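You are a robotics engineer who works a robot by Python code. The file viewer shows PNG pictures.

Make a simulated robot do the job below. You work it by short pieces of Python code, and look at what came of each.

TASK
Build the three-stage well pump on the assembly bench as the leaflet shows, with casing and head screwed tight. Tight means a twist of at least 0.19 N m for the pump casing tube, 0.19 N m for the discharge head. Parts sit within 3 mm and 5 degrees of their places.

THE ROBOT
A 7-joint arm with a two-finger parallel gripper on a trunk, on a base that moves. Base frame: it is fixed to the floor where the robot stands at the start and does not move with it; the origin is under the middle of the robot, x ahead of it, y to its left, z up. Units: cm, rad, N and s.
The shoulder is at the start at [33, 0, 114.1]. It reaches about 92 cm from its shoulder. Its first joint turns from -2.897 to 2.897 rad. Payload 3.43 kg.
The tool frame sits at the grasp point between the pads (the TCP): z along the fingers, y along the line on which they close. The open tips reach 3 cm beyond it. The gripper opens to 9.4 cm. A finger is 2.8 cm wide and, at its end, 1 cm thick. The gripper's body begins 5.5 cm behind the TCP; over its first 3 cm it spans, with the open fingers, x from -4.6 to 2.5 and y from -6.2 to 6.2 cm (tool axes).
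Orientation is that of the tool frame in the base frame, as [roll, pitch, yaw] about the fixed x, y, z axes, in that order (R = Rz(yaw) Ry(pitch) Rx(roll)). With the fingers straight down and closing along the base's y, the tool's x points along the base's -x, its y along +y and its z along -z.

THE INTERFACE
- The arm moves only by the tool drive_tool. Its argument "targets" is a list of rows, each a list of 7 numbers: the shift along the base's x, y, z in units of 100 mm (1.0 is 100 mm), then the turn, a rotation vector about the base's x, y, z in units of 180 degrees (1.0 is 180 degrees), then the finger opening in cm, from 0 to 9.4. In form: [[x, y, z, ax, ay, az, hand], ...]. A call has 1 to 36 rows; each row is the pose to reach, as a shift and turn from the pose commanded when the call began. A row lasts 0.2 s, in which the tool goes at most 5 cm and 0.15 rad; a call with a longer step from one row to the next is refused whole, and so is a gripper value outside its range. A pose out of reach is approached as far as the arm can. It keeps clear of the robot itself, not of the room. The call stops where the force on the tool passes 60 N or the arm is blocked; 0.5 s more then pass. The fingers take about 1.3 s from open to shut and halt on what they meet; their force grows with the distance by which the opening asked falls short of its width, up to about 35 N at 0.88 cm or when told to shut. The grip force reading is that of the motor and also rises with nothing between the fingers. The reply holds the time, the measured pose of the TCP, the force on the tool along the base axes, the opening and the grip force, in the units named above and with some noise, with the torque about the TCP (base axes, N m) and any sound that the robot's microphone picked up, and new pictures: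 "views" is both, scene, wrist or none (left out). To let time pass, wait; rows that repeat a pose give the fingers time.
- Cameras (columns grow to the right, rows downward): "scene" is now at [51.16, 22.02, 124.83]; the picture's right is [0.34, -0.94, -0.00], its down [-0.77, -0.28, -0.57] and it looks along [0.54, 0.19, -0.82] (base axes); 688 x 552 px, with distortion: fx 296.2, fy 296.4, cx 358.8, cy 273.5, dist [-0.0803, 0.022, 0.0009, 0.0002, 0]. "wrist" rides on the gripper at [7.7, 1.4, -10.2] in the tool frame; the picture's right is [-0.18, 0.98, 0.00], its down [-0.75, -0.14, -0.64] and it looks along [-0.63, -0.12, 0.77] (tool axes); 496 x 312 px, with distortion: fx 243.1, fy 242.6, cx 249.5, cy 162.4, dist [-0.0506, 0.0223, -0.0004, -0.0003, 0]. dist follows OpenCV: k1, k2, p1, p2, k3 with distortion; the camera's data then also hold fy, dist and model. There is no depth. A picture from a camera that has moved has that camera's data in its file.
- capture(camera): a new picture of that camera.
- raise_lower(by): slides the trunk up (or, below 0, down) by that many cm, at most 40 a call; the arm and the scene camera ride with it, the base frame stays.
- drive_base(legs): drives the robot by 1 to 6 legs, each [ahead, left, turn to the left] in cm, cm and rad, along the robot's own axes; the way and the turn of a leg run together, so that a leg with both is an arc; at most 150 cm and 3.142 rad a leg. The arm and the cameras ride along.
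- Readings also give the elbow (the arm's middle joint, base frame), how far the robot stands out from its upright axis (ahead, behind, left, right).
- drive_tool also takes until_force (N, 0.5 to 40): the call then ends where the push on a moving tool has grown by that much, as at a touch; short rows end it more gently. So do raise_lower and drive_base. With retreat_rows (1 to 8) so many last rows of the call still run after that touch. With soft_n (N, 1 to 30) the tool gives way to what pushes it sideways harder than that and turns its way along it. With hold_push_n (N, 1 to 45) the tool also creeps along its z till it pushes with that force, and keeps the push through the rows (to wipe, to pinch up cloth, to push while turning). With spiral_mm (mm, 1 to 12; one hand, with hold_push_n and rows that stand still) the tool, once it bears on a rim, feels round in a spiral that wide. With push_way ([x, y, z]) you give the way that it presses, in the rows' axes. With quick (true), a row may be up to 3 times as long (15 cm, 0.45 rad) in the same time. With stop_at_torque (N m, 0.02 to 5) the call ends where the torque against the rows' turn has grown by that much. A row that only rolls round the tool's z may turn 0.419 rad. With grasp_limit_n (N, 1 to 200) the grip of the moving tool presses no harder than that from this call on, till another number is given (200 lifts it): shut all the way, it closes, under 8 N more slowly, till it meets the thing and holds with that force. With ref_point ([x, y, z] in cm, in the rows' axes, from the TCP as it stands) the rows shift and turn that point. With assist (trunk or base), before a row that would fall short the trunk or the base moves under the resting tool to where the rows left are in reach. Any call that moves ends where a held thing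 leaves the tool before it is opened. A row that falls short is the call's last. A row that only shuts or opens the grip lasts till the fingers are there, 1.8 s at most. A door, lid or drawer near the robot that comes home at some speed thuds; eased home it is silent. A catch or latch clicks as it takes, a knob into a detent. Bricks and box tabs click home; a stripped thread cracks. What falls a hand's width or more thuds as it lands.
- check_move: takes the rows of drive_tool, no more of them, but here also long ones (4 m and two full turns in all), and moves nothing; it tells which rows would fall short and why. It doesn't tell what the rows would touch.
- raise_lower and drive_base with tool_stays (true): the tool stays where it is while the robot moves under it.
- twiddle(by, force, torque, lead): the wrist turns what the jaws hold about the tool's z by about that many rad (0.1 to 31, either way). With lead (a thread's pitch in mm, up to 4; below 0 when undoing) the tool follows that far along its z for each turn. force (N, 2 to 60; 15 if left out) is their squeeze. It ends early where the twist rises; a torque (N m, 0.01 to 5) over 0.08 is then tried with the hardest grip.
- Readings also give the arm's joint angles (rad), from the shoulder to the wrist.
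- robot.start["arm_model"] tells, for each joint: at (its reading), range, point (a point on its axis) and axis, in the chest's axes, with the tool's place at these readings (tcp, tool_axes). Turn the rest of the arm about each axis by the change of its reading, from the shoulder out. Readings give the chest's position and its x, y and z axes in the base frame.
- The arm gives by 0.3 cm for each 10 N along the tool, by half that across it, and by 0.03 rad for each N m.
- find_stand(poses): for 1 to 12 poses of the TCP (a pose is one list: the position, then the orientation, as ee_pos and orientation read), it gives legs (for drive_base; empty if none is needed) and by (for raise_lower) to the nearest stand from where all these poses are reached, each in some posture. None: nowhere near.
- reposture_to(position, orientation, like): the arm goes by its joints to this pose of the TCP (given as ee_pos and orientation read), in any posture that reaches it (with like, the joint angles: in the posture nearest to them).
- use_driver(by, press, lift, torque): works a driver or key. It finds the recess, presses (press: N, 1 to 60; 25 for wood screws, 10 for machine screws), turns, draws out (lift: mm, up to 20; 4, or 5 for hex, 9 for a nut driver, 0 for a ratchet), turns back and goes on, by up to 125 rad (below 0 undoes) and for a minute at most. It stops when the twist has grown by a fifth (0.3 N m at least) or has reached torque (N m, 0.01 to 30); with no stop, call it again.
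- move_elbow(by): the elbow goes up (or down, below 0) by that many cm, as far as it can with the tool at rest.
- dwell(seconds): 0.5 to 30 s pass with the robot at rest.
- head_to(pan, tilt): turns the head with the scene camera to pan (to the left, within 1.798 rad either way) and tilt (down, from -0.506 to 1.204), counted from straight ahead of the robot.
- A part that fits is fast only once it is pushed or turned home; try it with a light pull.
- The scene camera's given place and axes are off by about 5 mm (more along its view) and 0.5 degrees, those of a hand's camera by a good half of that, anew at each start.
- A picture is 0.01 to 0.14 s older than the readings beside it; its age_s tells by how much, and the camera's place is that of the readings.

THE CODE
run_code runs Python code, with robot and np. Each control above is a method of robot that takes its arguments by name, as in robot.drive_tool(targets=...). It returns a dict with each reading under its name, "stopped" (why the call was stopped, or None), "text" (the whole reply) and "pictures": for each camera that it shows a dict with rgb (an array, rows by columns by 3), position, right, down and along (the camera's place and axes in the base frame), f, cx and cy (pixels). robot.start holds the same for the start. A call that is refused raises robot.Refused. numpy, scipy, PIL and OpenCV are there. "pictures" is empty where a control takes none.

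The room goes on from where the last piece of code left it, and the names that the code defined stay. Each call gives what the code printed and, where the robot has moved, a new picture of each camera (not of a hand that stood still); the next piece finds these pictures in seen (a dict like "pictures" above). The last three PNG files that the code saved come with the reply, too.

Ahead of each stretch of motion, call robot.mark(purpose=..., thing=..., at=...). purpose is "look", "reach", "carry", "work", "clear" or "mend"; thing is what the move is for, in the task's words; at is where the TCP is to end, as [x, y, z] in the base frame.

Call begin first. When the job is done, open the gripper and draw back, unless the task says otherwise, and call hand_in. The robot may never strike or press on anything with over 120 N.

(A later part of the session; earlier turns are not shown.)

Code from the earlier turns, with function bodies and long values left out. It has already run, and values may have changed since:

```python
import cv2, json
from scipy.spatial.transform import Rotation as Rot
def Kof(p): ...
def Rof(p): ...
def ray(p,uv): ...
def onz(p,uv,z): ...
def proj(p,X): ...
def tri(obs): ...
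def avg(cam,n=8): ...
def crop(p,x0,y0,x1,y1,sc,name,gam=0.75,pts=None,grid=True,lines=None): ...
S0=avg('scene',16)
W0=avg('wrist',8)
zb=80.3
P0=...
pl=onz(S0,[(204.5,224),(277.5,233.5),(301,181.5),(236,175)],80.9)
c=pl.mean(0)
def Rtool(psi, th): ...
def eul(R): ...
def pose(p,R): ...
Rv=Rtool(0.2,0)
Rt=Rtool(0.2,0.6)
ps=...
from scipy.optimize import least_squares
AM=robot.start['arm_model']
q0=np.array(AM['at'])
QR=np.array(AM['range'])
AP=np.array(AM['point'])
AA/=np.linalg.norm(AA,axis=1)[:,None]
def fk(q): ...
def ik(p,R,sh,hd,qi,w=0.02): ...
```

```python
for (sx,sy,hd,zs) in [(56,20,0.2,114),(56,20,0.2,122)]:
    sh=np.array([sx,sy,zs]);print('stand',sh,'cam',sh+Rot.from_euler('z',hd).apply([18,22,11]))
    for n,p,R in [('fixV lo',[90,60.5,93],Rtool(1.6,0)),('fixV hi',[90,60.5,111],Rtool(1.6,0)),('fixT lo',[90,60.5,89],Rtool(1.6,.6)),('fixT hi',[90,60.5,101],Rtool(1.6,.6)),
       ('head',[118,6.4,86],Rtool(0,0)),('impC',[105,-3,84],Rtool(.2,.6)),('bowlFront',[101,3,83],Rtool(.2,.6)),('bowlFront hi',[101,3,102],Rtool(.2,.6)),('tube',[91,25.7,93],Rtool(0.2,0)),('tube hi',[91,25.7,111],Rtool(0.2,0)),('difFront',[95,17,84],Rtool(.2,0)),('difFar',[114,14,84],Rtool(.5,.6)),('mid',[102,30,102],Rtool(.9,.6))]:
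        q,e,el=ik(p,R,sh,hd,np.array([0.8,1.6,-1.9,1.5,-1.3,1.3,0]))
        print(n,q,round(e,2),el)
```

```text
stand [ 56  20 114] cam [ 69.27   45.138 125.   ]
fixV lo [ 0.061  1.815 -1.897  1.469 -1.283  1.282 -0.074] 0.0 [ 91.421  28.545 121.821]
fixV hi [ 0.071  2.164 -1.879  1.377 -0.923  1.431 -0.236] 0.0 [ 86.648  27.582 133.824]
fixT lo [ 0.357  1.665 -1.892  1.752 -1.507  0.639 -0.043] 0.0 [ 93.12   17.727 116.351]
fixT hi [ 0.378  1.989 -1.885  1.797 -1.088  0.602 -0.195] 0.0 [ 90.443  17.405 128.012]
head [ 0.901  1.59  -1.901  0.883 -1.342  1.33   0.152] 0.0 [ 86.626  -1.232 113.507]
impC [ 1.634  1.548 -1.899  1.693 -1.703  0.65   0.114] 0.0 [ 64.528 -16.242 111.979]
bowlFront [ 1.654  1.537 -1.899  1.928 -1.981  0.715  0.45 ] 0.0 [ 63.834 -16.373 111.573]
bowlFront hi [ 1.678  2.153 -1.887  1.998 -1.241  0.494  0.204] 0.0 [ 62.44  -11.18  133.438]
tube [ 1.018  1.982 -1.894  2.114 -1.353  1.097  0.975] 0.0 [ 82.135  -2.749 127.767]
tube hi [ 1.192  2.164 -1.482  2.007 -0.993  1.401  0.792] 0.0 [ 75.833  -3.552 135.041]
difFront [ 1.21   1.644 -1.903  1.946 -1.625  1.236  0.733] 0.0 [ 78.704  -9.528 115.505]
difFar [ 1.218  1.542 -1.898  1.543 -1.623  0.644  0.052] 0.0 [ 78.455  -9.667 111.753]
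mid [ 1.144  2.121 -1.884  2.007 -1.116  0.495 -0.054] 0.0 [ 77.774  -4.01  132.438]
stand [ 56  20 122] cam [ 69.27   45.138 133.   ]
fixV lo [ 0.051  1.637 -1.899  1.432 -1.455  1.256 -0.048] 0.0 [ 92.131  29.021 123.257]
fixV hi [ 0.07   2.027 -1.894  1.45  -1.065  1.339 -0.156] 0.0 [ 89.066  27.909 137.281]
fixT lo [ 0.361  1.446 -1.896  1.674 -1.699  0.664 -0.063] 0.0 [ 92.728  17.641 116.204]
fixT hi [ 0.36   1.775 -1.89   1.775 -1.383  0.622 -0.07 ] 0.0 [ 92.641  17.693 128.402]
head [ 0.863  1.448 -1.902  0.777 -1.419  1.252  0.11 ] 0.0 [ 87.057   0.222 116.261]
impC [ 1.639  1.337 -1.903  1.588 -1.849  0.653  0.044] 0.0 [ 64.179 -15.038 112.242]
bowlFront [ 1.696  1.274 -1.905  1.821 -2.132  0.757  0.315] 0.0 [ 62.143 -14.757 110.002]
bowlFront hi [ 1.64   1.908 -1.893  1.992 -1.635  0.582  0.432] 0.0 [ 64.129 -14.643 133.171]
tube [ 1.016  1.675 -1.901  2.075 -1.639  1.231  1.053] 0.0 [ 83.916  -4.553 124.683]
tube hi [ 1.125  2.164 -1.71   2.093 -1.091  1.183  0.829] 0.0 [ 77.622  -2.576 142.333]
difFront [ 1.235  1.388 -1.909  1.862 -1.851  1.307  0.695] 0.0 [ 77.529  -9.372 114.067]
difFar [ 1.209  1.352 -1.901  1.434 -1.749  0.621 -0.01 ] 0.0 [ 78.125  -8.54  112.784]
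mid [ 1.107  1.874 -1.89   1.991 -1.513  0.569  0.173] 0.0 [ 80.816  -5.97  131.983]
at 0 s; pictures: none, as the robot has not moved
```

```python
for (sx,sy,hd,zs) in [(56,20,0.2,122),(58,20,0.2,128)]:
    sh=np.array([sx,sy,zs]);print('stand',sh,'cam',sh+Rot.from_euler('z',hd).apply([18,22,11]))
    for n,p,R in [('fixV lo',[90,60.5,93],Rtool(0,0)),('fixV hi',[90,60.5,111],Rtool(0,0)),('fixT lo',[90,60.5,89],Rtool(.4,.6)),('fixT hi',[90,60.5,101],Rtool(.4,.6)),
       ('head',[118,6.4,86],Rtool(-1.4,0)),('impC',[105,-3,84],Rtool(-.6,.6)),('bowlFront',[101,3,83],Rtool(-.5,.6)),('bowlFront hi',[101,3,102],Rtool(-.5,.6)),('tube',[91,25.7,93],Rtool(-0.6,0)),('difFront',[95,17,84],Rtool(-.6,0)),('difFar',[114,14,84],Rtool(-.3,.6)),('mid',[102,30,102],Rtool(0,.6))]:
        q,e,el=ik(p,R,sh,hd,np.array([0.8,1.5,-1.7,1.5,1.3,-1.3,-2]))
        print(n,q,round(e,2),el)
print(robot.check_move(targets=[[0.5,2,-2,0,0,0,9.4]]))
```

```text
stand [ 56  20 122] cam [ 69.27   45.138 133.   ]
fixV lo [ 0.129  1.448 -1.701  1.855  1.416 -1.482 -1.2  ] 0.0 [ 92.374  26.331 117.01 ]
fixV hi [ 0.115  2.    -1.689  1.835  1.964 -1.357 -1.29 ] 0.0 [ 89.453  26.573 137.069]
fixT lo [ 0.216  0.926 -1.718  2.024  0.321 -1.721 -1.633] 0.0 [85.354 23.236 99.302]
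fixT hi [ 0.18   1.415 -1.71   2.201  0.781 -1.702 -1.342] 0.0 [ 92.459  24.45  115.76 ]
head [ 0.937  1.349 -1.701  1.247  1.398 -1.38  -1.2  ] 0.0 [ 85.198  -1.484 113.372]
impC [ 1.635  0.765 -1.715  1.938  0.239 -1.452 -2.061] 0.0 [63.087 -4.569 94.895]
bowlFront [ 1.784  0.409 -1.72   2.072  0.011 -1.541 -2.394] 0.0 [59.497  5.711 87.771]
bowlFront hi [ 1.583  1.377 -1.709  2.41   0.74  -1.595 -1.631] 0.0 [ 66.421 -14.972 114.375]
tube [ 1.157  1.211 -1.717  2.469  1.232 -1.763 -1.036] 0.0 [ 78.887  -6.097 108.444]
difFront [ 1.408  0.811 -1.725  2.219  0.86  -1.904 -1.594] 0.0 [68.836 -3.456 96.051]
difFar [ 1.181  0.906 -1.712  1.803  0.338 -1.372 -1.936] 0.0 [75.111 -1.927 98.716]
mid [ 0.994  1.366 -1.711  2.436  0.731 -1.67  -1.544] 0.0 [ 84.009  -3.232 113.971]
stand [ 58  20 128] cam [ 71.27   45.138 139.   ]
fixV lo [ 0.126  1.255 -1.705  1.844  1.231 -1.532 -1.196] 0.0 [ 92.71   26.301 116.031]
fixV hi [ 0.115  1.837 -1.692  1.929  1.782 -1.368 -1.166] 0.0 [ 93.44   26.752 137.348]
fixT lo [ 0.234  0.705 -1.72   1.925  0.109 -1.663 -1.745] 0.0 [81.712 22.9   99.425]
fixT hi [ 0.172  1.128 -1.717  2.163  0.521 -1.804 -1.46 ] 0.0 [ 91.135  24.639 111.626]
head [ 0.966  1.223 -1.702  1.251  1.274 -1.345 -1.2  ] 0.0 [ 85.564  -1.396 114.931]
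impC [ 1.748  0.534 -1.716  1.848  0.07  -1.354 -2.241] 0.0 [62.106  1.68  95.817]
bowlFront [ 2.085  0.326 -1.986  1.985 -0.074 -1.372 -2.45 ] 0.0 [58.021  9.009 92.402]
bowlFront hi [ 1.663  0.953 -1.72   2.391  0.432 -1.753 -1.925] 0.0 [ 64.899  -9.334 106.071]
tube [ 1.279  0.807 -1.799  2.439  0.888 -2.007 -1.248] 0.0 [ 73.559  -1.372 101.746]
difFront [ 1.576  0.404 -1.733  2.116  0.442 -2.007 -1.973] 0.0 [64.329  6.971 93.678]
difFar [ 1.242  0.714 -1.713  1.728  0.177 -1.303 -2.037] 0.0 [73.233  1.234 99.651]
mid [ 1.043  0.918 -1.723  2.41   0.382 -1.847 -1.843] 0.0 [ 80.127   0.718 105.053]
{'stopped': None, 'text': 'every row is in reach', 'every row is in reach': '', 'pictures': {}}
at 0 s; pictures: scene, wrist
```

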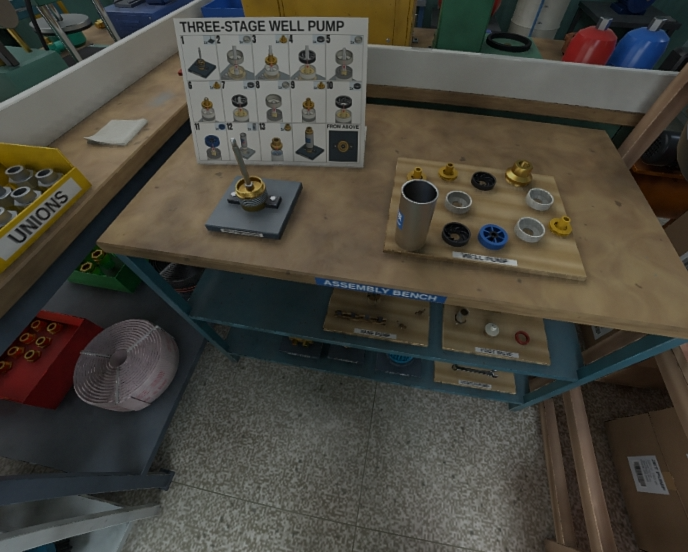

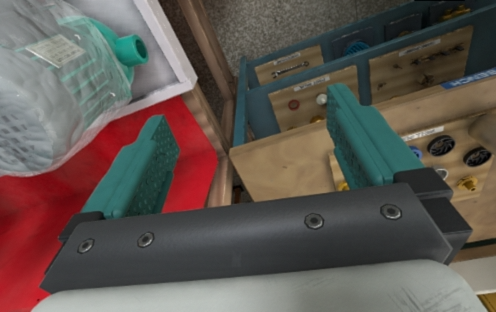

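```python
def show(r):
    print('t',r.get('time_s'),'stop:',r['stopped'],'| p',r['ee_pos'],'o',r['orientation'],'F',r['wrist_force'],'M',r['moment'],'open',r['opening'],'gf',r['gripper_force'])
robot.mark(purpose='reach',thing='first stage bowl on the assembly bench',at=[87.6,4.5,123.3])
r=robot.raise_lower(by=8);show(r)
S1=avg('scene',8);W1=avg('wrist',4);W1['r']=r
r=robot.drive_base(legs=[[24,11.3,0.196]]);print(r['text'])
S2=avg('scene',8);W2=avg('wrist',8);W2['r']=r
```

```text
t 1.5 stop: None | p [61.76, -21.68, 123.43] o [-3.141, -0.002, 3.141] F [0.4, 1.2, 0.3] M [0.02, 0.05, 0.02] open 9.41 gf 0.0
time_s: 4.3
ee_pos: [87.63, 4.34, 123.35]
orientation: [3.141, 0.0, -2.946]
wrist_force: [0.4, -0.8, -1.1]
moment: [0.0, 0.02, 0.0]
opening: 9.41
gripper_force: 0.0
joint angles: [-0.278, 1.707, 1.051, 1.888, -1.888, -2.011, -1.719]
elbow: [89.09, 33.63, 128.82]
trunk travel left (down, up): [-41.5, 19.5]
robot x, y, heading: [22.63, 13.54, 0.198]
stands out: [77.0, 45.0, 32.4, 33.7]
chest position: [55.16, 19.98, 122.02]
chest axes: [[0.981, 0.194, -0.0003], [-0.194, 0.981, 0.0], [0.0003, 0.0, 1.0]]
head pan, tilt: [0.347, 0.965]
at 4 s; pictures: scene, wrist
```

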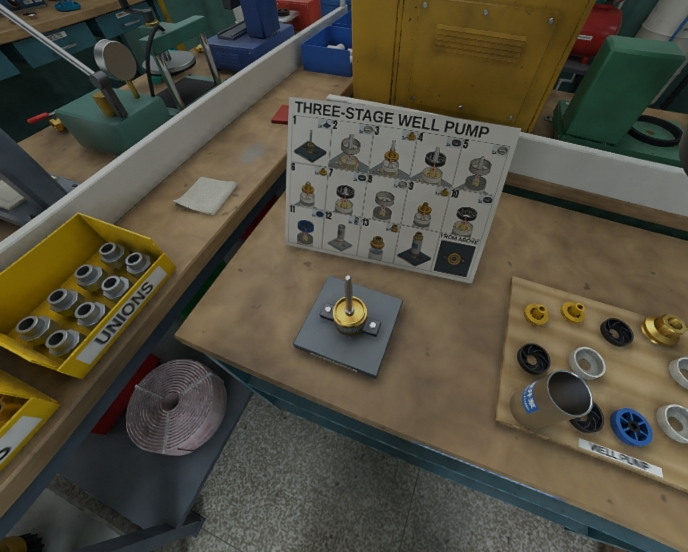

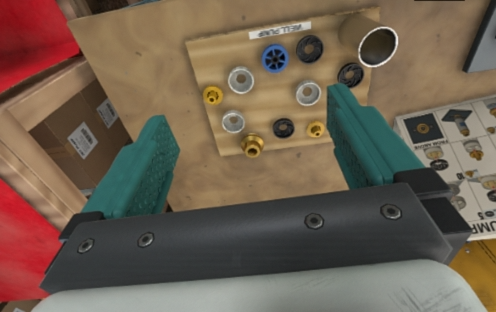

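```python
S2=avg('scene',24);W2=avg('wrist',16);W2['r']=r
crop(S2,280,90,525,290,5.5,'a.png')
crop(S2,285,262,415,385,9,'b.png')
crop(W2,180,0,410,170,6,'c.png')
print(robot.capture(camera='wrist').keys())
```

```text
dict_keys(['stopped', 'text', 'taken', 'pictures'])
at 4 s; pictures: a.png, b.png, c.png
```

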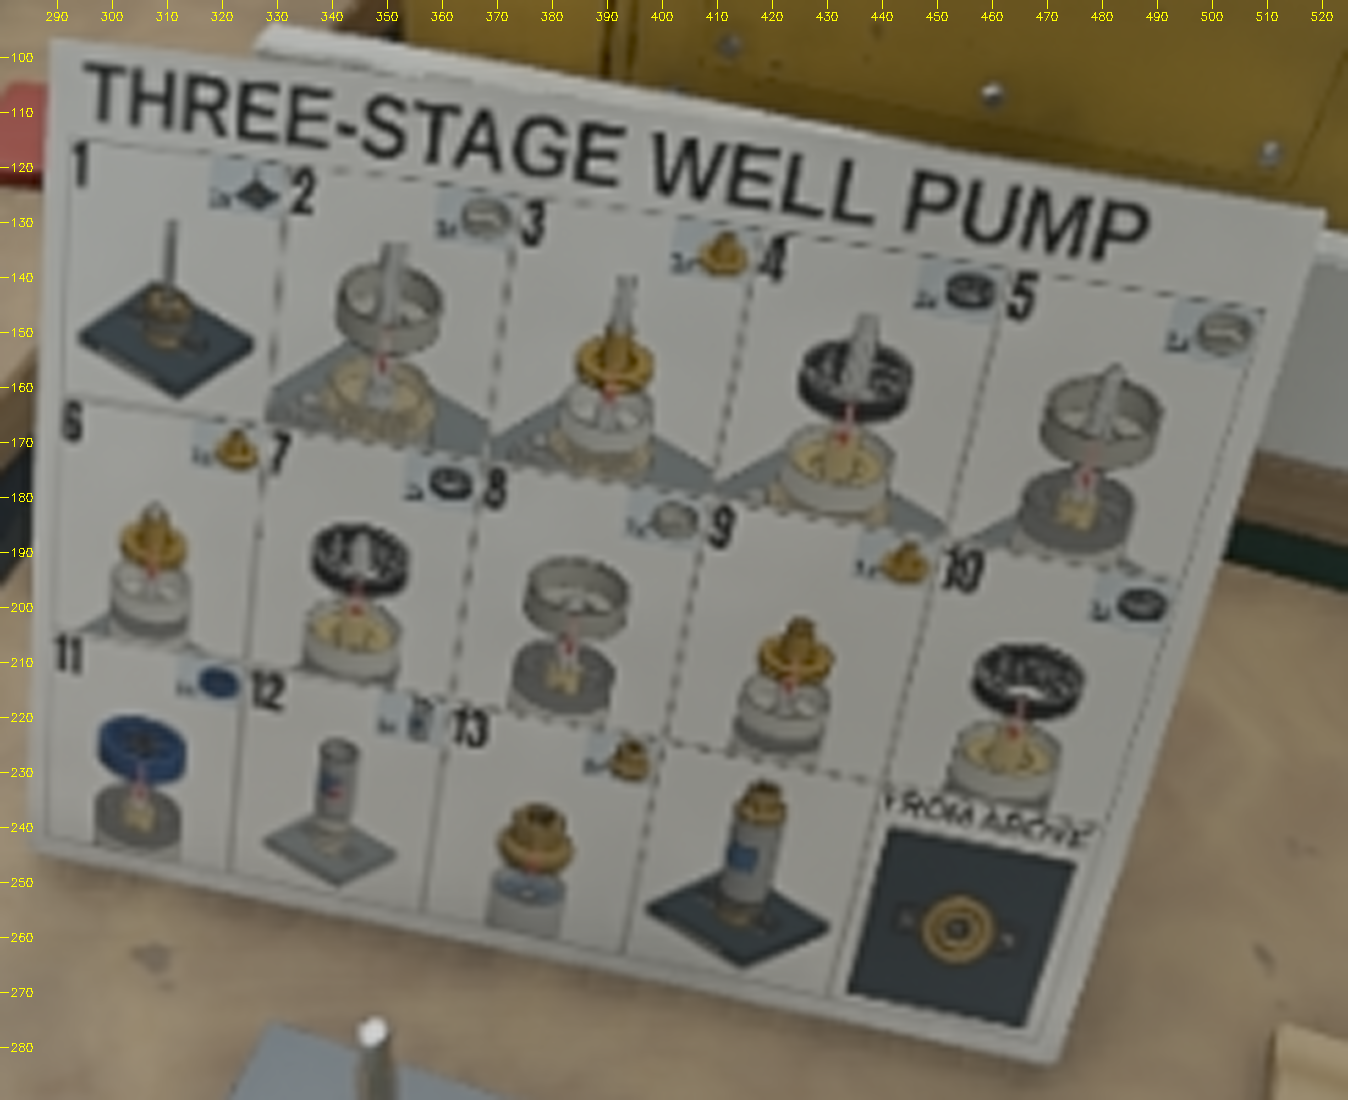

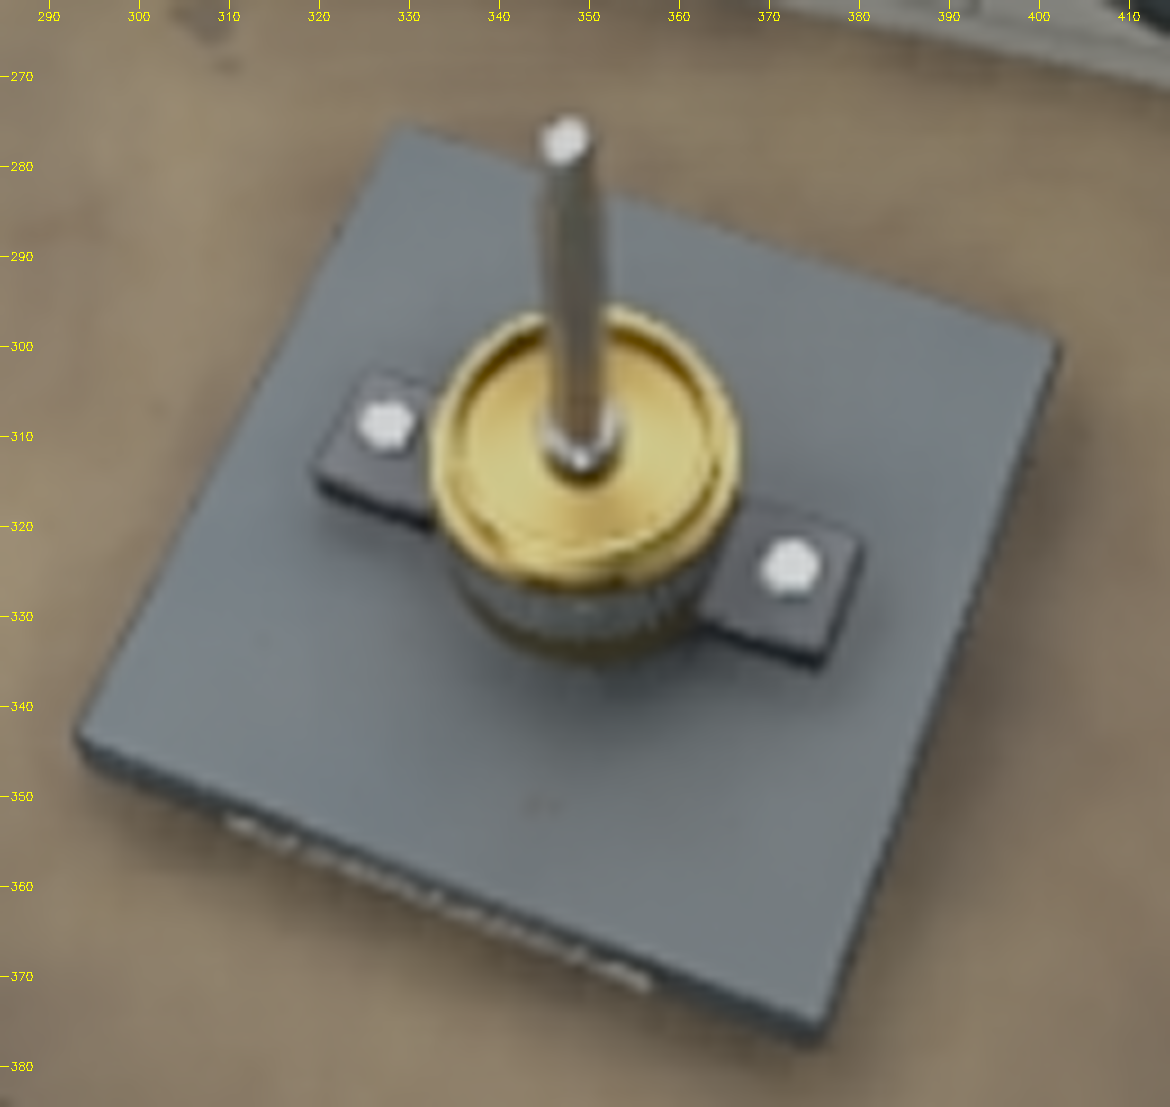

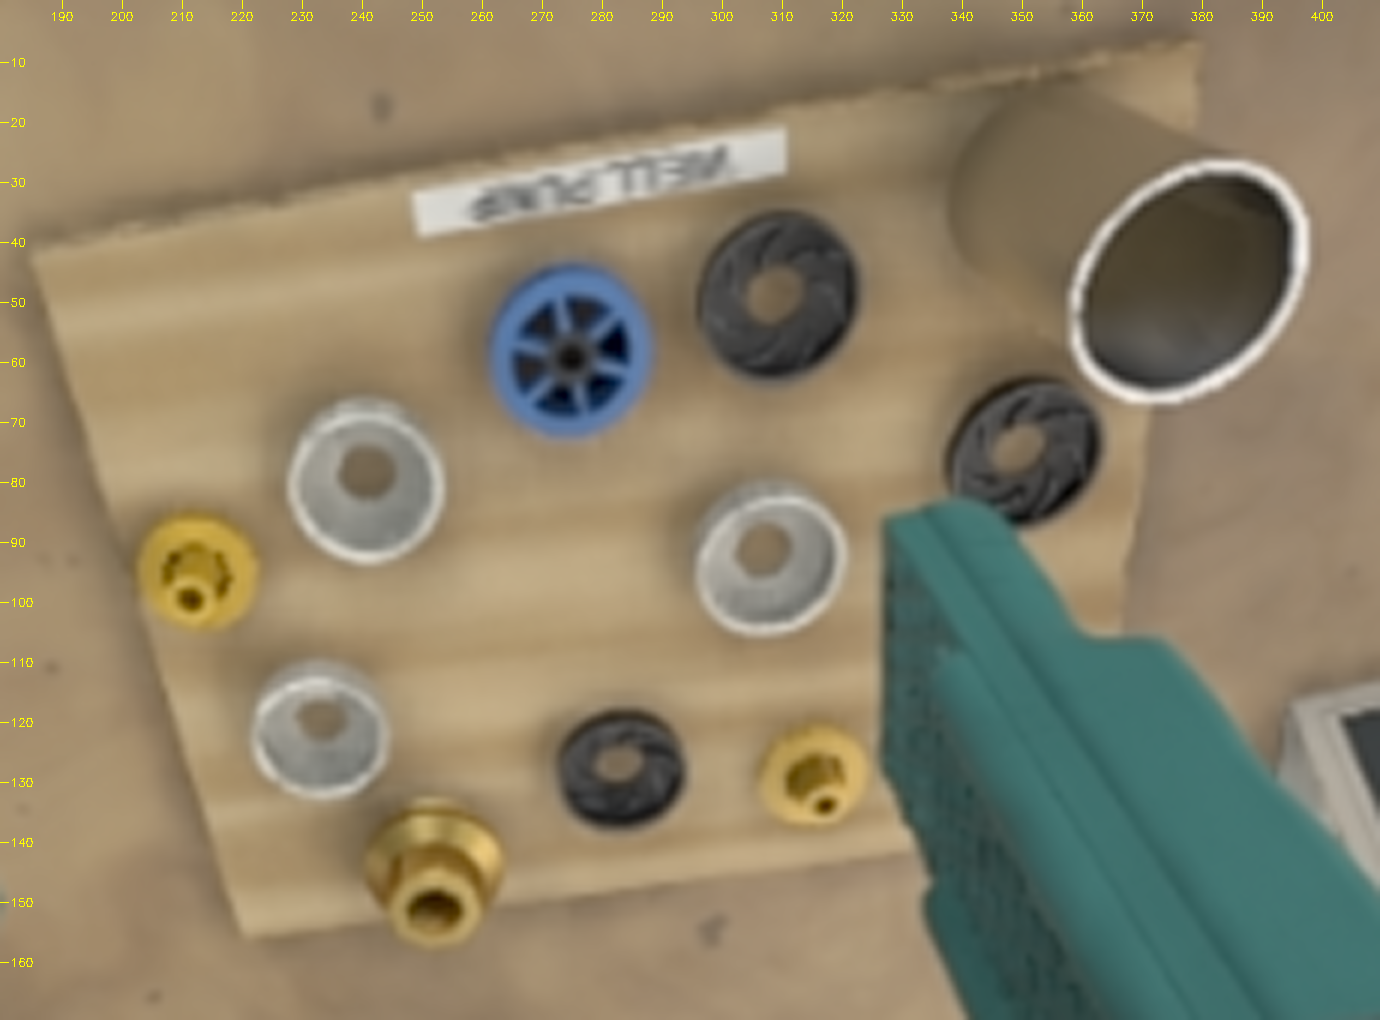

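```python
crop(S2,485,262,688,495,6,'a.png')
crop(W2,380,0,496,200,6,'b.png')
crop(S0,280,110,400,200,9,'c.png')
ps=[robot.capture(camera='wrist')['pictures']['wrist'] for i in range(4)]
for p in ps: print(p['position'],p['along'].tolist(),p['right'].tolist())
```

```text
[ 79.7    4.23 133.59] [0.6411, 0.0066, -0.7675] [-0.0087, 1.0, 0.0014]
[ 79.7    4.23 133.59] [0.6411, 0.0066, -0.7675] [-0.0087, 1.0, 0.0014]
[ 79.7    4.23 133.59] [0.6411, 0.0066, -0.7675] [-0.0087, 1.0, 0.0014]
[ 79.7    4.23 133.59] [0.6411, 0.0066, -0.7675] [-0.0087, 1.0, 0.0014]
at 4 s; pictures: a.png, b.png, c.png
```

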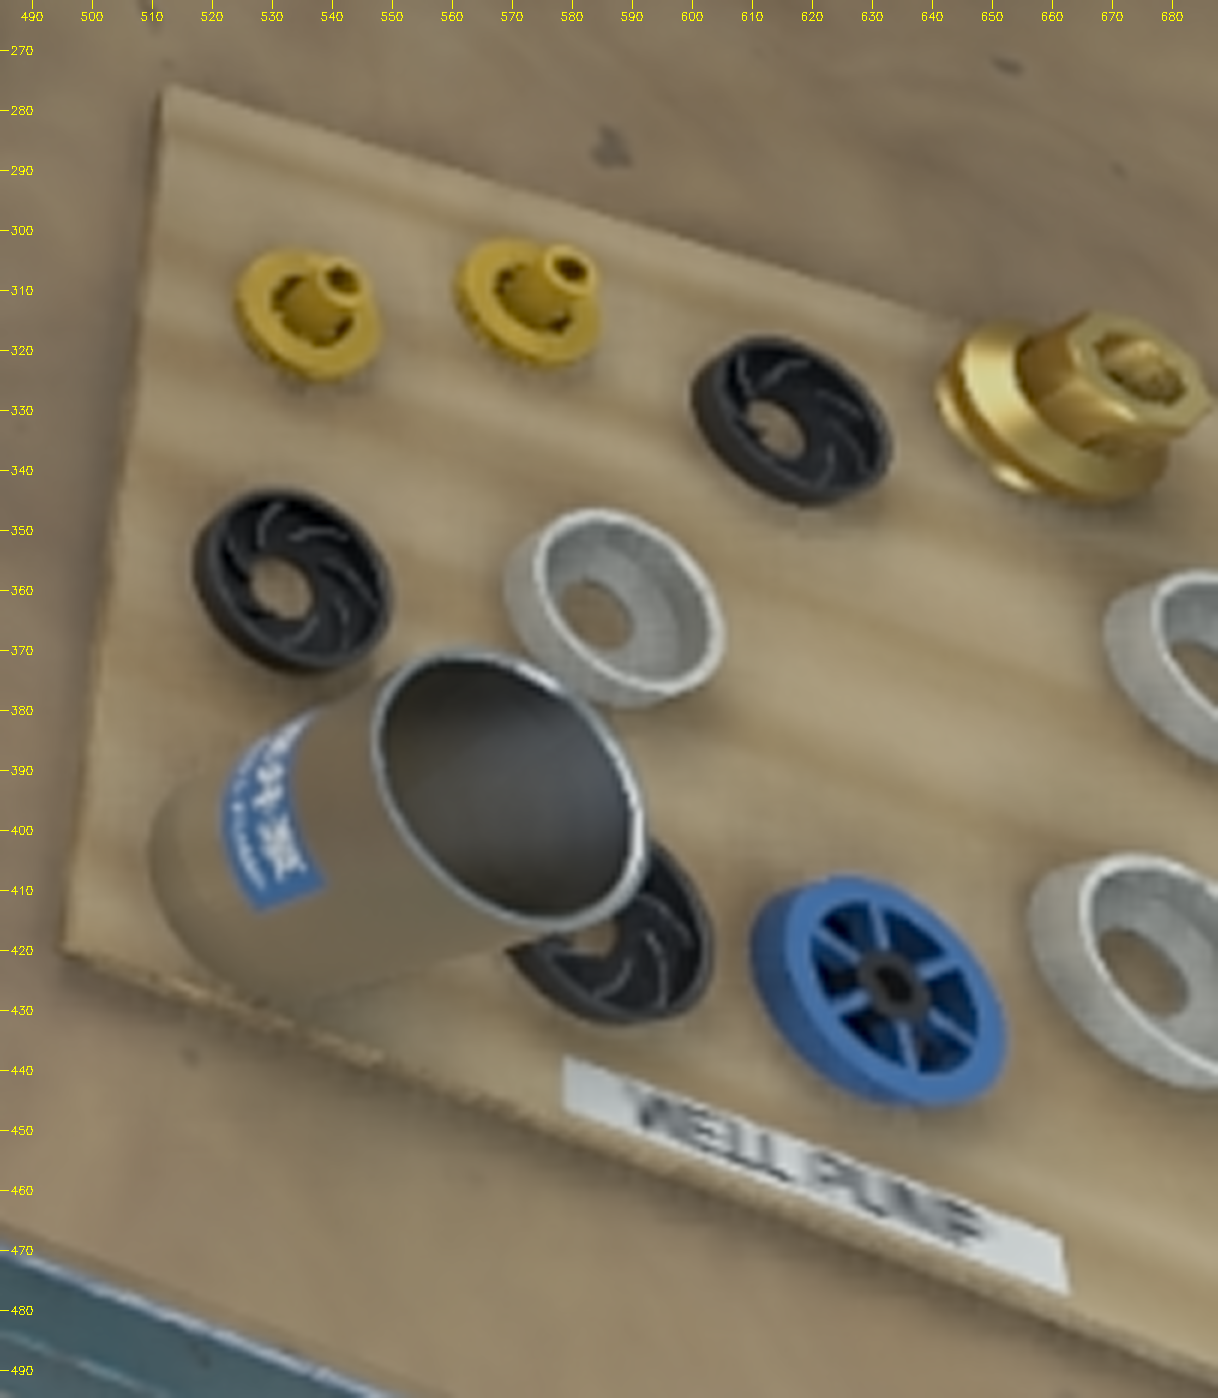

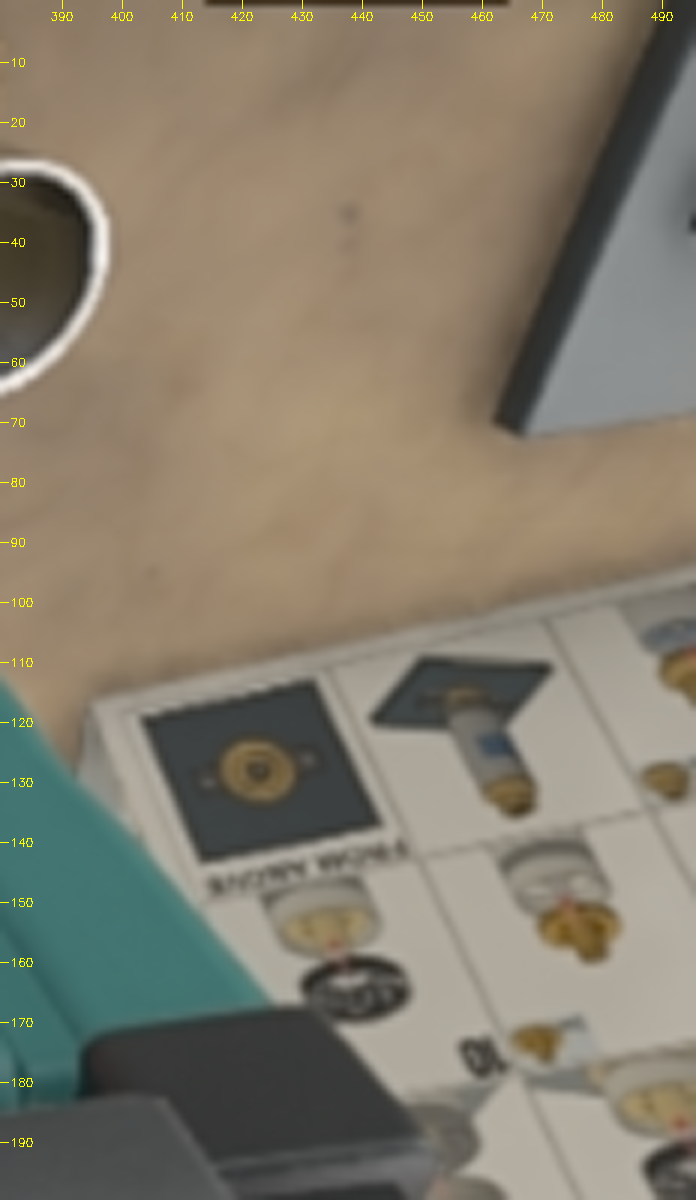

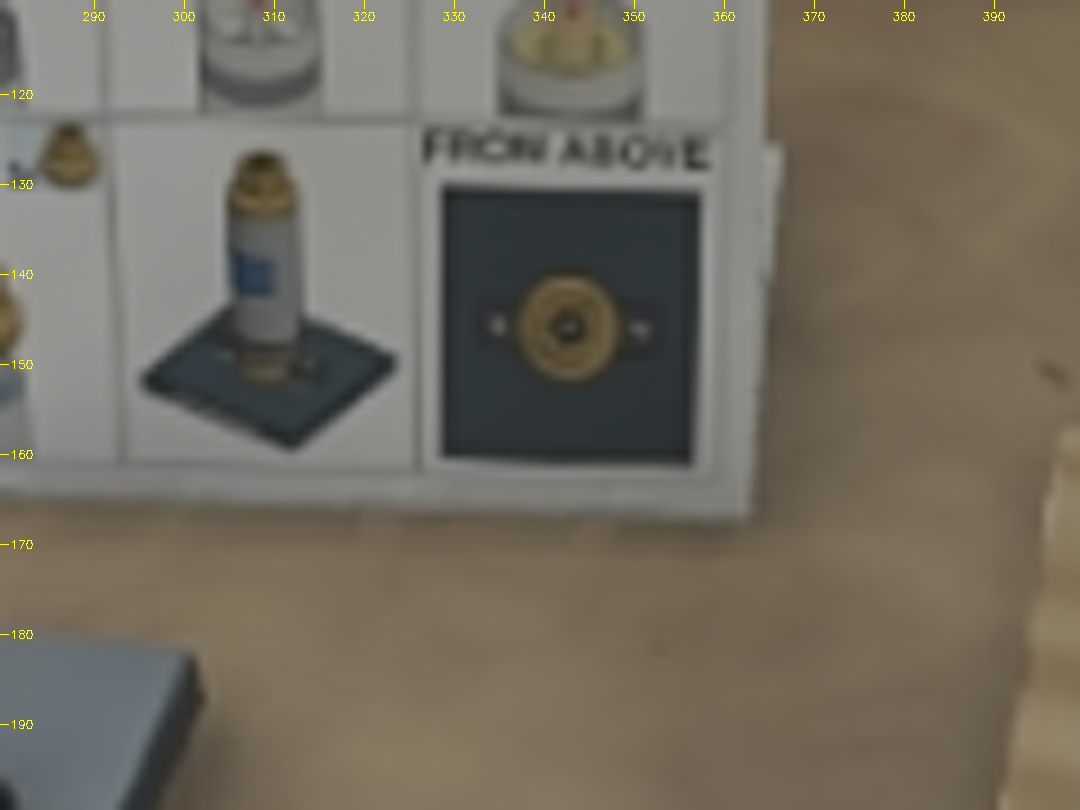

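```python
V={'S0':S0,'W0':W0,'S2':S2,'W2':W2}
OBS={
'labBL':{'S0':(452.3,251),'W0':(443.5,130.5),'S2':(578.5,437.4),'W2':(310.8,28.5)},
'labFL':{'S0':(452.4,256.2),'W0':(442.8,125.3),'S2':(578.7,446),'W2':(310.8,20.5)},
'labBR':{'S0':(516.3,259.5),'S2':(661,467.7),'W2':(249.4,39.3)},
'labFR':{'S0':(517.2,265.7),'S2':(663.2,477.5),'W2':(248.2,31.7)},
'impA':{'S0':(417.7,169),'W0':(472.5,189),'S2':(541.6,308.3)},
'impB':{'S0':(449.8,164.5),'S2':(579.7,306.4),'W2':(317.2,133.6)},
'impC':{'S0':(565.6,218),'W2':(211.6,99.4)},
'blue':{'S0':(493.4,234),'S2':(633.6,425.7),'W2':(274.8,59.3)},
'bBL':{'S0':(397.7,157.1),'W0':(478.8,196),'S2':(512,275.5)},
'bFR':{'S0':(586,276),'W0':(328.5,155),'W2':(185,42)},
'bBR':{'S0':(553.3,176),'W2':(220.3,156)},
'st1':{'S0':(519,280.5),'W2':(243.2,17.4)},
'st2':{'S0':(462.2,158.6),'S2':(586.4,286.6),'W2':(298.2,154.8)},
'sqTL':{'S0':(328.6,130.2),'S2':(440.4,239.8),'W2':(443.5,137.3)},
'sqTR':{'S0':(357.4,131),'S2':(475.3,246.4),'W2':(413,143.6)},
'sqBR':{'S0':(356.6,161.2),'S2':(465.8,276.4),'W2':(403,119.1)},
'sqBL':{'S0':(328.7,160.3),'S2':(433.4,270),'W2':(432.4,112.8)},
'sqC':{'S0':(342.7,146),'S2':(453.8,258.5),'W2':(422.7,128)},
'plBR':{'S0':(301,182),'S2':(402.3,299.3),'W2':(466.7,72.5)},
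'plFL':{'S0':(204.5,224),'S2':(292.7,343)},
'plFR':{'S0':(277.7,233.5),'S2':(376,375.5)},
'plBL':{'S0':(236,175.3),'S2':(329,275.2)},
'boltR':{'S0':(272.3,197.4),'S2':(372.4,324.4)},
'boltL':{'S0':(233.2,193.3),'S2':(327.5,308.6)},
'tip':{'S0':(232,138.8),'S2':(347.4,277.1)},
'lfTL':{'S0':(173,17.7),'S2':(289,96.5)},
'lfTR':{'S0':(368.2,17.3),'S2':(521,128)},
}
CAL={'S':np.zeros(6),'W':np.zeros(6)}
def corr(p,c,w=None):
    q=dict(p);R=Rof(p);pos=np.array(p['position'])+R@c[:3];R=R@cv2.Rodrigues(np.array(c[3:6],float))[0]
    if w is not None:
        pos=pos+w[:3];R=cv2.Rodrigues(np.array(w[3:],float))[0]@R
    q['position']=pos;q['right'],q['down'],q['along']=R.T;return q
def BA(verbose=True):
    names=list(OBS);vs=list(V)
    X0=np.array([tri([(V[v],uv) for v,uv in OBS[n].items()])[0] for n in names])
    def unpack(x):
        cs={'S':x[:6],'W':x[6:12]};b=x[12:15];w=x[15:15+6*len(vs)].reshape(-1,6);X=x[15+6*len(vs):].reshape(-1,3)
        out={}
        for i,v in enumerate(vs):
            ww=w[i].copy()
            if v in('S0','W0','S1','W1'):
                p=V[v]['position'];ww[:2]+=b[:2]+b[2]*np.array([-p[1],p[0]]);ww[5]+=b[2]
            out[v]=corr(V[v],cs[v[0]],ww)
        return cs,b,w,X,out
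    idx={v:[i for i,n in enumerate(names) if v in OBS[n]] for v in vs}
    uv={v:np.array([OBS[names[i]][v] for i in idx[v]]) for v in vs}
    def f(x):
        cs,b,w,X,out=unpack(x)
        res=[((proj(out[v],X[idx[v]])-uv[v])/0.35).ravel() for v in vs if idx[v]]
        return np.concatenate(res+[cs['S']/np.array([.4,.4,.7,.008,.008,.008]),cs['W']/np.array([.22,.22,.4,.005,.005,.005]),b/np.array([.2,.2,.004]),(w/np.array([.03,.03,.03,.001,.001,.001])).ravel()])
    r=least_squares(f,np.r_[np.zeros(15+6*len(vs)),X0.ravel()],loss='soft_l1',f_scale=2,x_scale='jac')
    cs,b,w,X,out=unpack(r.x);sd=np.sqrt(np.diag(np.linalg.inv(r.jac.T@r.jac)))
    if verbose:
        print('S',cs['S'][:3],np.degrees(cs['S'][3:]),sd[:3],np.degrees(sd[3:6]));print('W',cs['W'][:3],np.degrees(cs['W'][3:]),sd[6:9],np.degrees(sd[9:12]));print('b',b)
        for i,n in enumerate(names): print(n,X[i],sd[15+6*len(vs)+3*i:][:3].round(2),{v:(proj(out[v],X[i])[0]-u).round(1).tolist() for v,u in OBS[n].items()})
    CAL.update(cs);return dict(zip(names,X)),out
PT,VC=BA()
```

```text
S [ 0.395  0.419 -0.105] [-0.324  0.108  0.212] [0.299 0.292 0.365] [0.195 0.239 0.226]
W [ 0.132  0.079 -0.023] [-0.238  0.053  0.07 ] [0.221 0.211 0.348] [0.251 0.213 0.195]
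b [-0.074 -0.104 -0.   ]
labBL [89.592 16.552 81.305] [0.36 0.27 0.47] {'S0': [-0.2, -0.5], 'W0': [-0.4, -0.2], 'S2': [0.1, -0.1], 'W2': [0.2, -0.3]}
labFL [88.34  16.27  81.164] [0.36 0.27 0.47] {'S0': [-0.1, 0.1], 'W0': [0.4, 0.0], 'S2': [-0.1, 0.2], 'W2': [-0.4, 0.3]}
labBR [91.729  4.61  81.163] [0.37 0.3  0.48] {'S0': [-0.0, 0.2], 'S2': [0.2, -0.4], 'W2': [0.0, -0.3]}
labFR [90.409  4.351 81.124] [0.37 0.3  0.47] {'S0': [0.1, -0.2], 'S2': [-0.1, 0.1], 'W2': [-0.1, 0.0]}
impA [108.028  27.876  83.947] [0.42 0.29 0.49] {'S0': [0.0, 0.1], 'W0': [0.0, 0.1], 'S2': [-0.0, 0.0]}
impB [112.278  21.336  83.986] [0.44 0.3  0.49] {'S0': [0.1, -0.0], 'S2': [-0.1, 0.1], 'W2': [0.1, 0.1]}
impC [103.482  -3.585  83.981] [0.42 0.34 0.5 ] {'S0': [0.1, 0.1], 'W2': [0.1, 0.1]}
blue [95.116  9.776 82.801] [0.38 0.29 0.47] {'S0': [0.1, -0.1], 'S2': [-0.0, -0.1], 'W2': [-0.0, -0.1]}
bBL [115.272  34.203  80.984] [0.47 0.31 0.52] {'S0': [-0.2, -0.2], 'W0': [-0.1, -0.1], 'S2': [0.1, 0.1]}
bFR [92.374 -8.319 81.044] [0.38 0.34 0.47] {'S0': [0.0, 0.6], 'W0': [0.1, 0.6], 'W2': [0.2, 0.1]}
bBR [121.66   -3.26   81.104] [0.6  0.39 0.6 ] {'S0': [-0.2, -0.2], 'W2': [-0.2, -0.1]}
st1 [88.124  3.383 79.843] [0.37 0.3  0.49] {'S0': [0.0, 0.0], 'W2': [0.0, 0.0]}
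st2 [122.097  18.69   79.876] [0.51 0.33 0.53] {'S0': [0.1, 0.2], 'S2': [0.1, -0.2], 'W2': [0.2, -0.1]}
sqTL [110.805  50.468  87.28 ] [0.44 0.34 0.49] {'S0': [-0.4, 0.3], 'S2': [0.4, -0.1], 'W2': [0.0, 0.1]}
sqTR [112.622  43.806  87.414] [0.44 0.32 0.48] {'S0': [0.1, 0.0], 'S2': [-0.1, 0.1], 'W2': [0.1, 0.1]}
sqBR [109.34   42.87   81.575] [0.44 0.32 0.51] {'S0': [0.0, -0.0], 'S2': [-0.1, 0.1], 'W2': [0.0, 0.1]}
sqBL [107.374  49.389  81.628] [0.44 0.33 0.52] {'S0': [-0.1, -0.0], 'S2': [0.1, -0.1], 'W2': [-0.1, -0.2]}
sqC [110.025  46.61   84.478] [0.44 0.32 0.5 ] {'S0': [0.1, -0.0], 'S2': [-0.1, 0.0], 'W2': [0.0, -0.0]}
plBR [97.43  51.881 81.927] [0.41 0.32 0.51] {'S0': [-0.1, -0.1], 'S2': [0.0, 0.0], 'W2': [-0.1, -0.0]}
plFL [79.232 64.745 82.003] [0.38 0.36 0.54] {'S0': [-0.0, 0.0], 'S2': [0.0, -0.0]}
plFR [81.856 49.156 82.036] [0.36 0.3  0.51] {'S0': [0.2, -0.1], 'S2': [-0.2, 0.1]}
plBL [94.719 67.36  82.043] [0.43 0.39 0.56] {'S0': [0.1, -0.1], 'S2': [-0.1, 0.0]}
boltR [88.981 53.931 83.841] [0.38 0.32 0.51] {'S0': [0.0, -0.0], 'S2': [-0.0, 0.0]}
boltL [87.528 62.623 83.762] [0.39 0.35 0.53] {'S0': [-0.0, 0.0], 'S2': [0.0, -0.0]}
tip [88.304 58.288 96.573] [0.37 0.33 0.45] {'S0': [0.0, -0.0], 'S2': [-0.0, 0.0]}
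lfTL [111.719  85.655 106.794] [0.59 0.61 0.48] {'S0': [-0.1, 0.1], 'S2': [0.1, -0.1]}
lfTR [123.685  45.361 106.633] [0.54 0.34 0.43] {'S0': [-0.0, 0.0], 'S2': [0.0, -0.0]}
at 4 s; pictures: none, as the robot has not moved
```

```python
from scipy.ndimage import map_coordinates, gaussian_filter
def circ(c,r,n=72,a0=0,a1=2*np.pi,ax=None):
    a=np.linspace(a0,a1,n);P=np.c_[r*np.cos(a),r*np.sin(a),0*a]
    if ax is not None:
        ax=np.array(ax)/np.linalg.norm(ax);v=np.cross([0,0,1],ax);s=np.linalg.norm(v)
        if s>1e-9:P=Rot.from_rotvec(v/s*np.arctan2(s,ax[2])).apply(P)
    return P+np.array(c)
def gray(p): return p['f32']@np.array([.3,.55,.15],np.float32)
def ridgefit(views,c,r,it=4,w=2.5):
    # bright thin rim
    x=np.r_[c,r]
    for k in range(it):
        E=[]
        for p in views:
            g=gray(p);u=proj(p,circ(x[:3],x[3],49)[:-1]);n=proj(p,circ(x[:3],x[3]+.01,49)[:-1])-u;n/=np.linalg.norm(n,axis=1)[:,None]
            t=np.linspace(-w,w,41);S=u[:,None]+n[:,None]*t[None,:,None]
            v=map_coordinates(g,[S[...,1],S[...,0]],order=3,mode='nearest');j=v.argmax(1);ok=(j>0)&(j<40)&(u[:,0]<g.shape[1]-3)&(u[:,0]>2)&(u[:,1]>2)
            E.append(S[np.arange(48),j][ok])
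        def f(x): return np.concatenate([np.linalg.norm(onz(p,e,x[2])[:,:2]-x[:2],axis=1)-x[3] for p,e in zip(views,E) if len(e)])
        s=least_squares(f,x,loss='cauchy',f_scale=.05);x=s.x;w=max(1.5,w*.7)
    return x,np.median(abs(s.fun))
for n,a,b,r0 in [('bowlL',(458.3,199),(308,93.7),2.45),('bowlFar',(540.7,196),(233,122.5),2.45),('bowlFront',(531,226.5),(240.7,81),2.45),('tube',(419.7,191),(377.5,46.5),2.9)]:
    c,_=tri([(VC['S0'],a),(VC['W2'],b)]);print(n,c,ridgefit([VC['S0'],VC['W2'],VC['S2']],c,r0))
for n,a,b in [('difFar',(483.3,179),(283.3,128.5)),('difFront',(456.3,232),(309.8,49.3)),('head',(523.3,164.5),(252.3,151))]:
    print(n,tri([(VC['S0'],a),(VC['W2'],b)]))
print('difHid',tri([(VC['S2'],(534.7,357.5)),(VC['W2'],(351.5,75.8))]))
SH=np.array(r['chest position']);HD=0.196;qc=np.array(r['joint angles'])
for psi,like in [(0.0,[1.6,1.8,-1.9,1.9,-1.6,.6,.4]),(-.4,[1.6,1.4,-1.7,2.3,.8,-1.5,-1.7])]:
    tp=np.array([99,3,103.]);q,e,el=ik(tp,Rtool(psi,.6),SH,HD,np.array(like));print(q,e,el)
    for s in np.linspace(0,1,6):
        a,b,pts=fk(qc+(q-qc)*s);print('  ',Rot.from_euler('z',HD).apply(a)+SH,Rot.from_euler('z',HD).apply(pts[3])+SH)
```

```text
bowlL [102.436  17.702  82.948] (array([102.465,  17.72 ,  83.006,   2.564]), np.float64(0.019666470196148422))
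bowlFar [109.839   0.829  83.085] (array([110.039,   0.804,  82.883,   2.568]), np.float64(0.029570725953217636))
bowlFront [99.666  2.797 82.962] (array([99.686,  2.808, 82.909,  2.564]), np.float64(0.01678169685146136))
tube [89.798 24.861 92.967] (array([89.938, 24.944, 92.867,  2.918]), np.float64(0.03514627285588556))
difFar (array([111.863,  13.193,  82.465]), [array([0.2 , 0.21]), array([0.23, 0.14])])
difFront (array([93.152, 16.653, 82.711]), [array([0.15, 0.16]), array([0.18, 0.11])])
head (array([116.827,   5.529,  85.144]), [array([0.01, 0.01]), array([0.02, 0.01])])
difHid (array([98.354, 26.435, 82.704]), [array([-0.02,  0.14]), array([0.02, 0.12])])
[ 1.604  2.021 -1.898  2.08  -1.811  0.618  0.88 ] 1.825117638228246e-05 [ 64.135 -12.932 137.1  ]
   [ 87.654   4.376 123.48 ] [ 89.097  33.737 128.942]
   [ 70.457  -9.234 146.964] [ 90.826  21.793 132.686]
   [ 54.211  11.121 167.721] [ 88.79   10.844 135.251]
   [ 69.628  42.833 164.344] [ 83.805   1.059 136.559]
   [101.018  39.725 135.291] [ 75.691  -7.327 136.963]
   [ 99.   3. 103.] [ 64.135 -12.932 137.1  ]
[ 1.635  1.409 -1.7    2.458  0.776 -1.525 -1.717] 3.2742010532648946e-06 [ 63.609 -15.761 115.602]
   [ 87.654   4.376 123.48 ] [ 89.097  33.737 128.942]
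   [ 84.314  -8.701 138.995] [ 91.881  21.532 128.182]
   [ 81.547  -5.972 157.633] [ 90.655   9.519 126.439]
   [ 92.375   6.75  160.641] [ 85.519  -1.584 123.574]
   [106.774   9.309 137.868] [ 76.342 -10.612 119.798]
   [ 99.   3. 103.] [ 63.609 -15.761 115.602]
at 4 s; pictures: none, as the robot has not moved
```

```python
def RT(r): return Rot.from_euler('xyz',r['orientation']).as_matrix(),np.array(r['ee_pos'])
W0['r']=robot.start
Ms=[];ts=[]
for W in (W0,W1,W2):
    R,p=RT(W['r']);Ms.append(R.T@Rof(W));ts.append(R.T@(W['position']-p));print(ts[-1],Rot.from_matrix(Ms[-1]).as_rotvec().round(4).tolist())
MC=Rot.from_matrix(Ms).mean().as_matrix();TC=np.mean(ts,0)
def intool(W):
    q=dict(W);q['position']=TC;q['right'],q['down'],q['along']=MC.T;return corr(q,CAL['W'])
crop(W2,90,100,200,230,9,'a.png');crop(W2,310,70,430,200,9,'b.png')
T=intool(W2)
def ony(T,uv,y):
    d=ray(T,uv);o=T['position'];return o+d*((y-o[1])/d[:,1])[:,None]
print(ony(T,[(163,115),(180,150),(172,170),(162,210),(124,215)],-4.7));print(ony(T,[(327,86),(327,127),(334,146),(350,188)],4.7))
```

```text
[  7.941   1.479 -10.281] [-0.5061, -0.6077, 1.676]
[ 7.691  1.47  -9.976] [-0.5078, -0.6097, 1.6764]
[  7.8     1.439 -10.239] [-0.5052, -0.6083, 1.6785]
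[[ 1.758 -4.7    2.46 ]
 [-0.959 -4.7    2.554]
 [-0.877 -4.7    0.481]
 [-1.218 -4.7   -2.257]
 [ 1.082 -4.7   -4.326]]
[[ 1.935  4.7    2.116]
 [-0.567  4.7    1.984]
 [-0.81   4.7    0.417]
 [-1.148  4.7   -2.435]]
at 4 s; pictures: a.png, b.png
```

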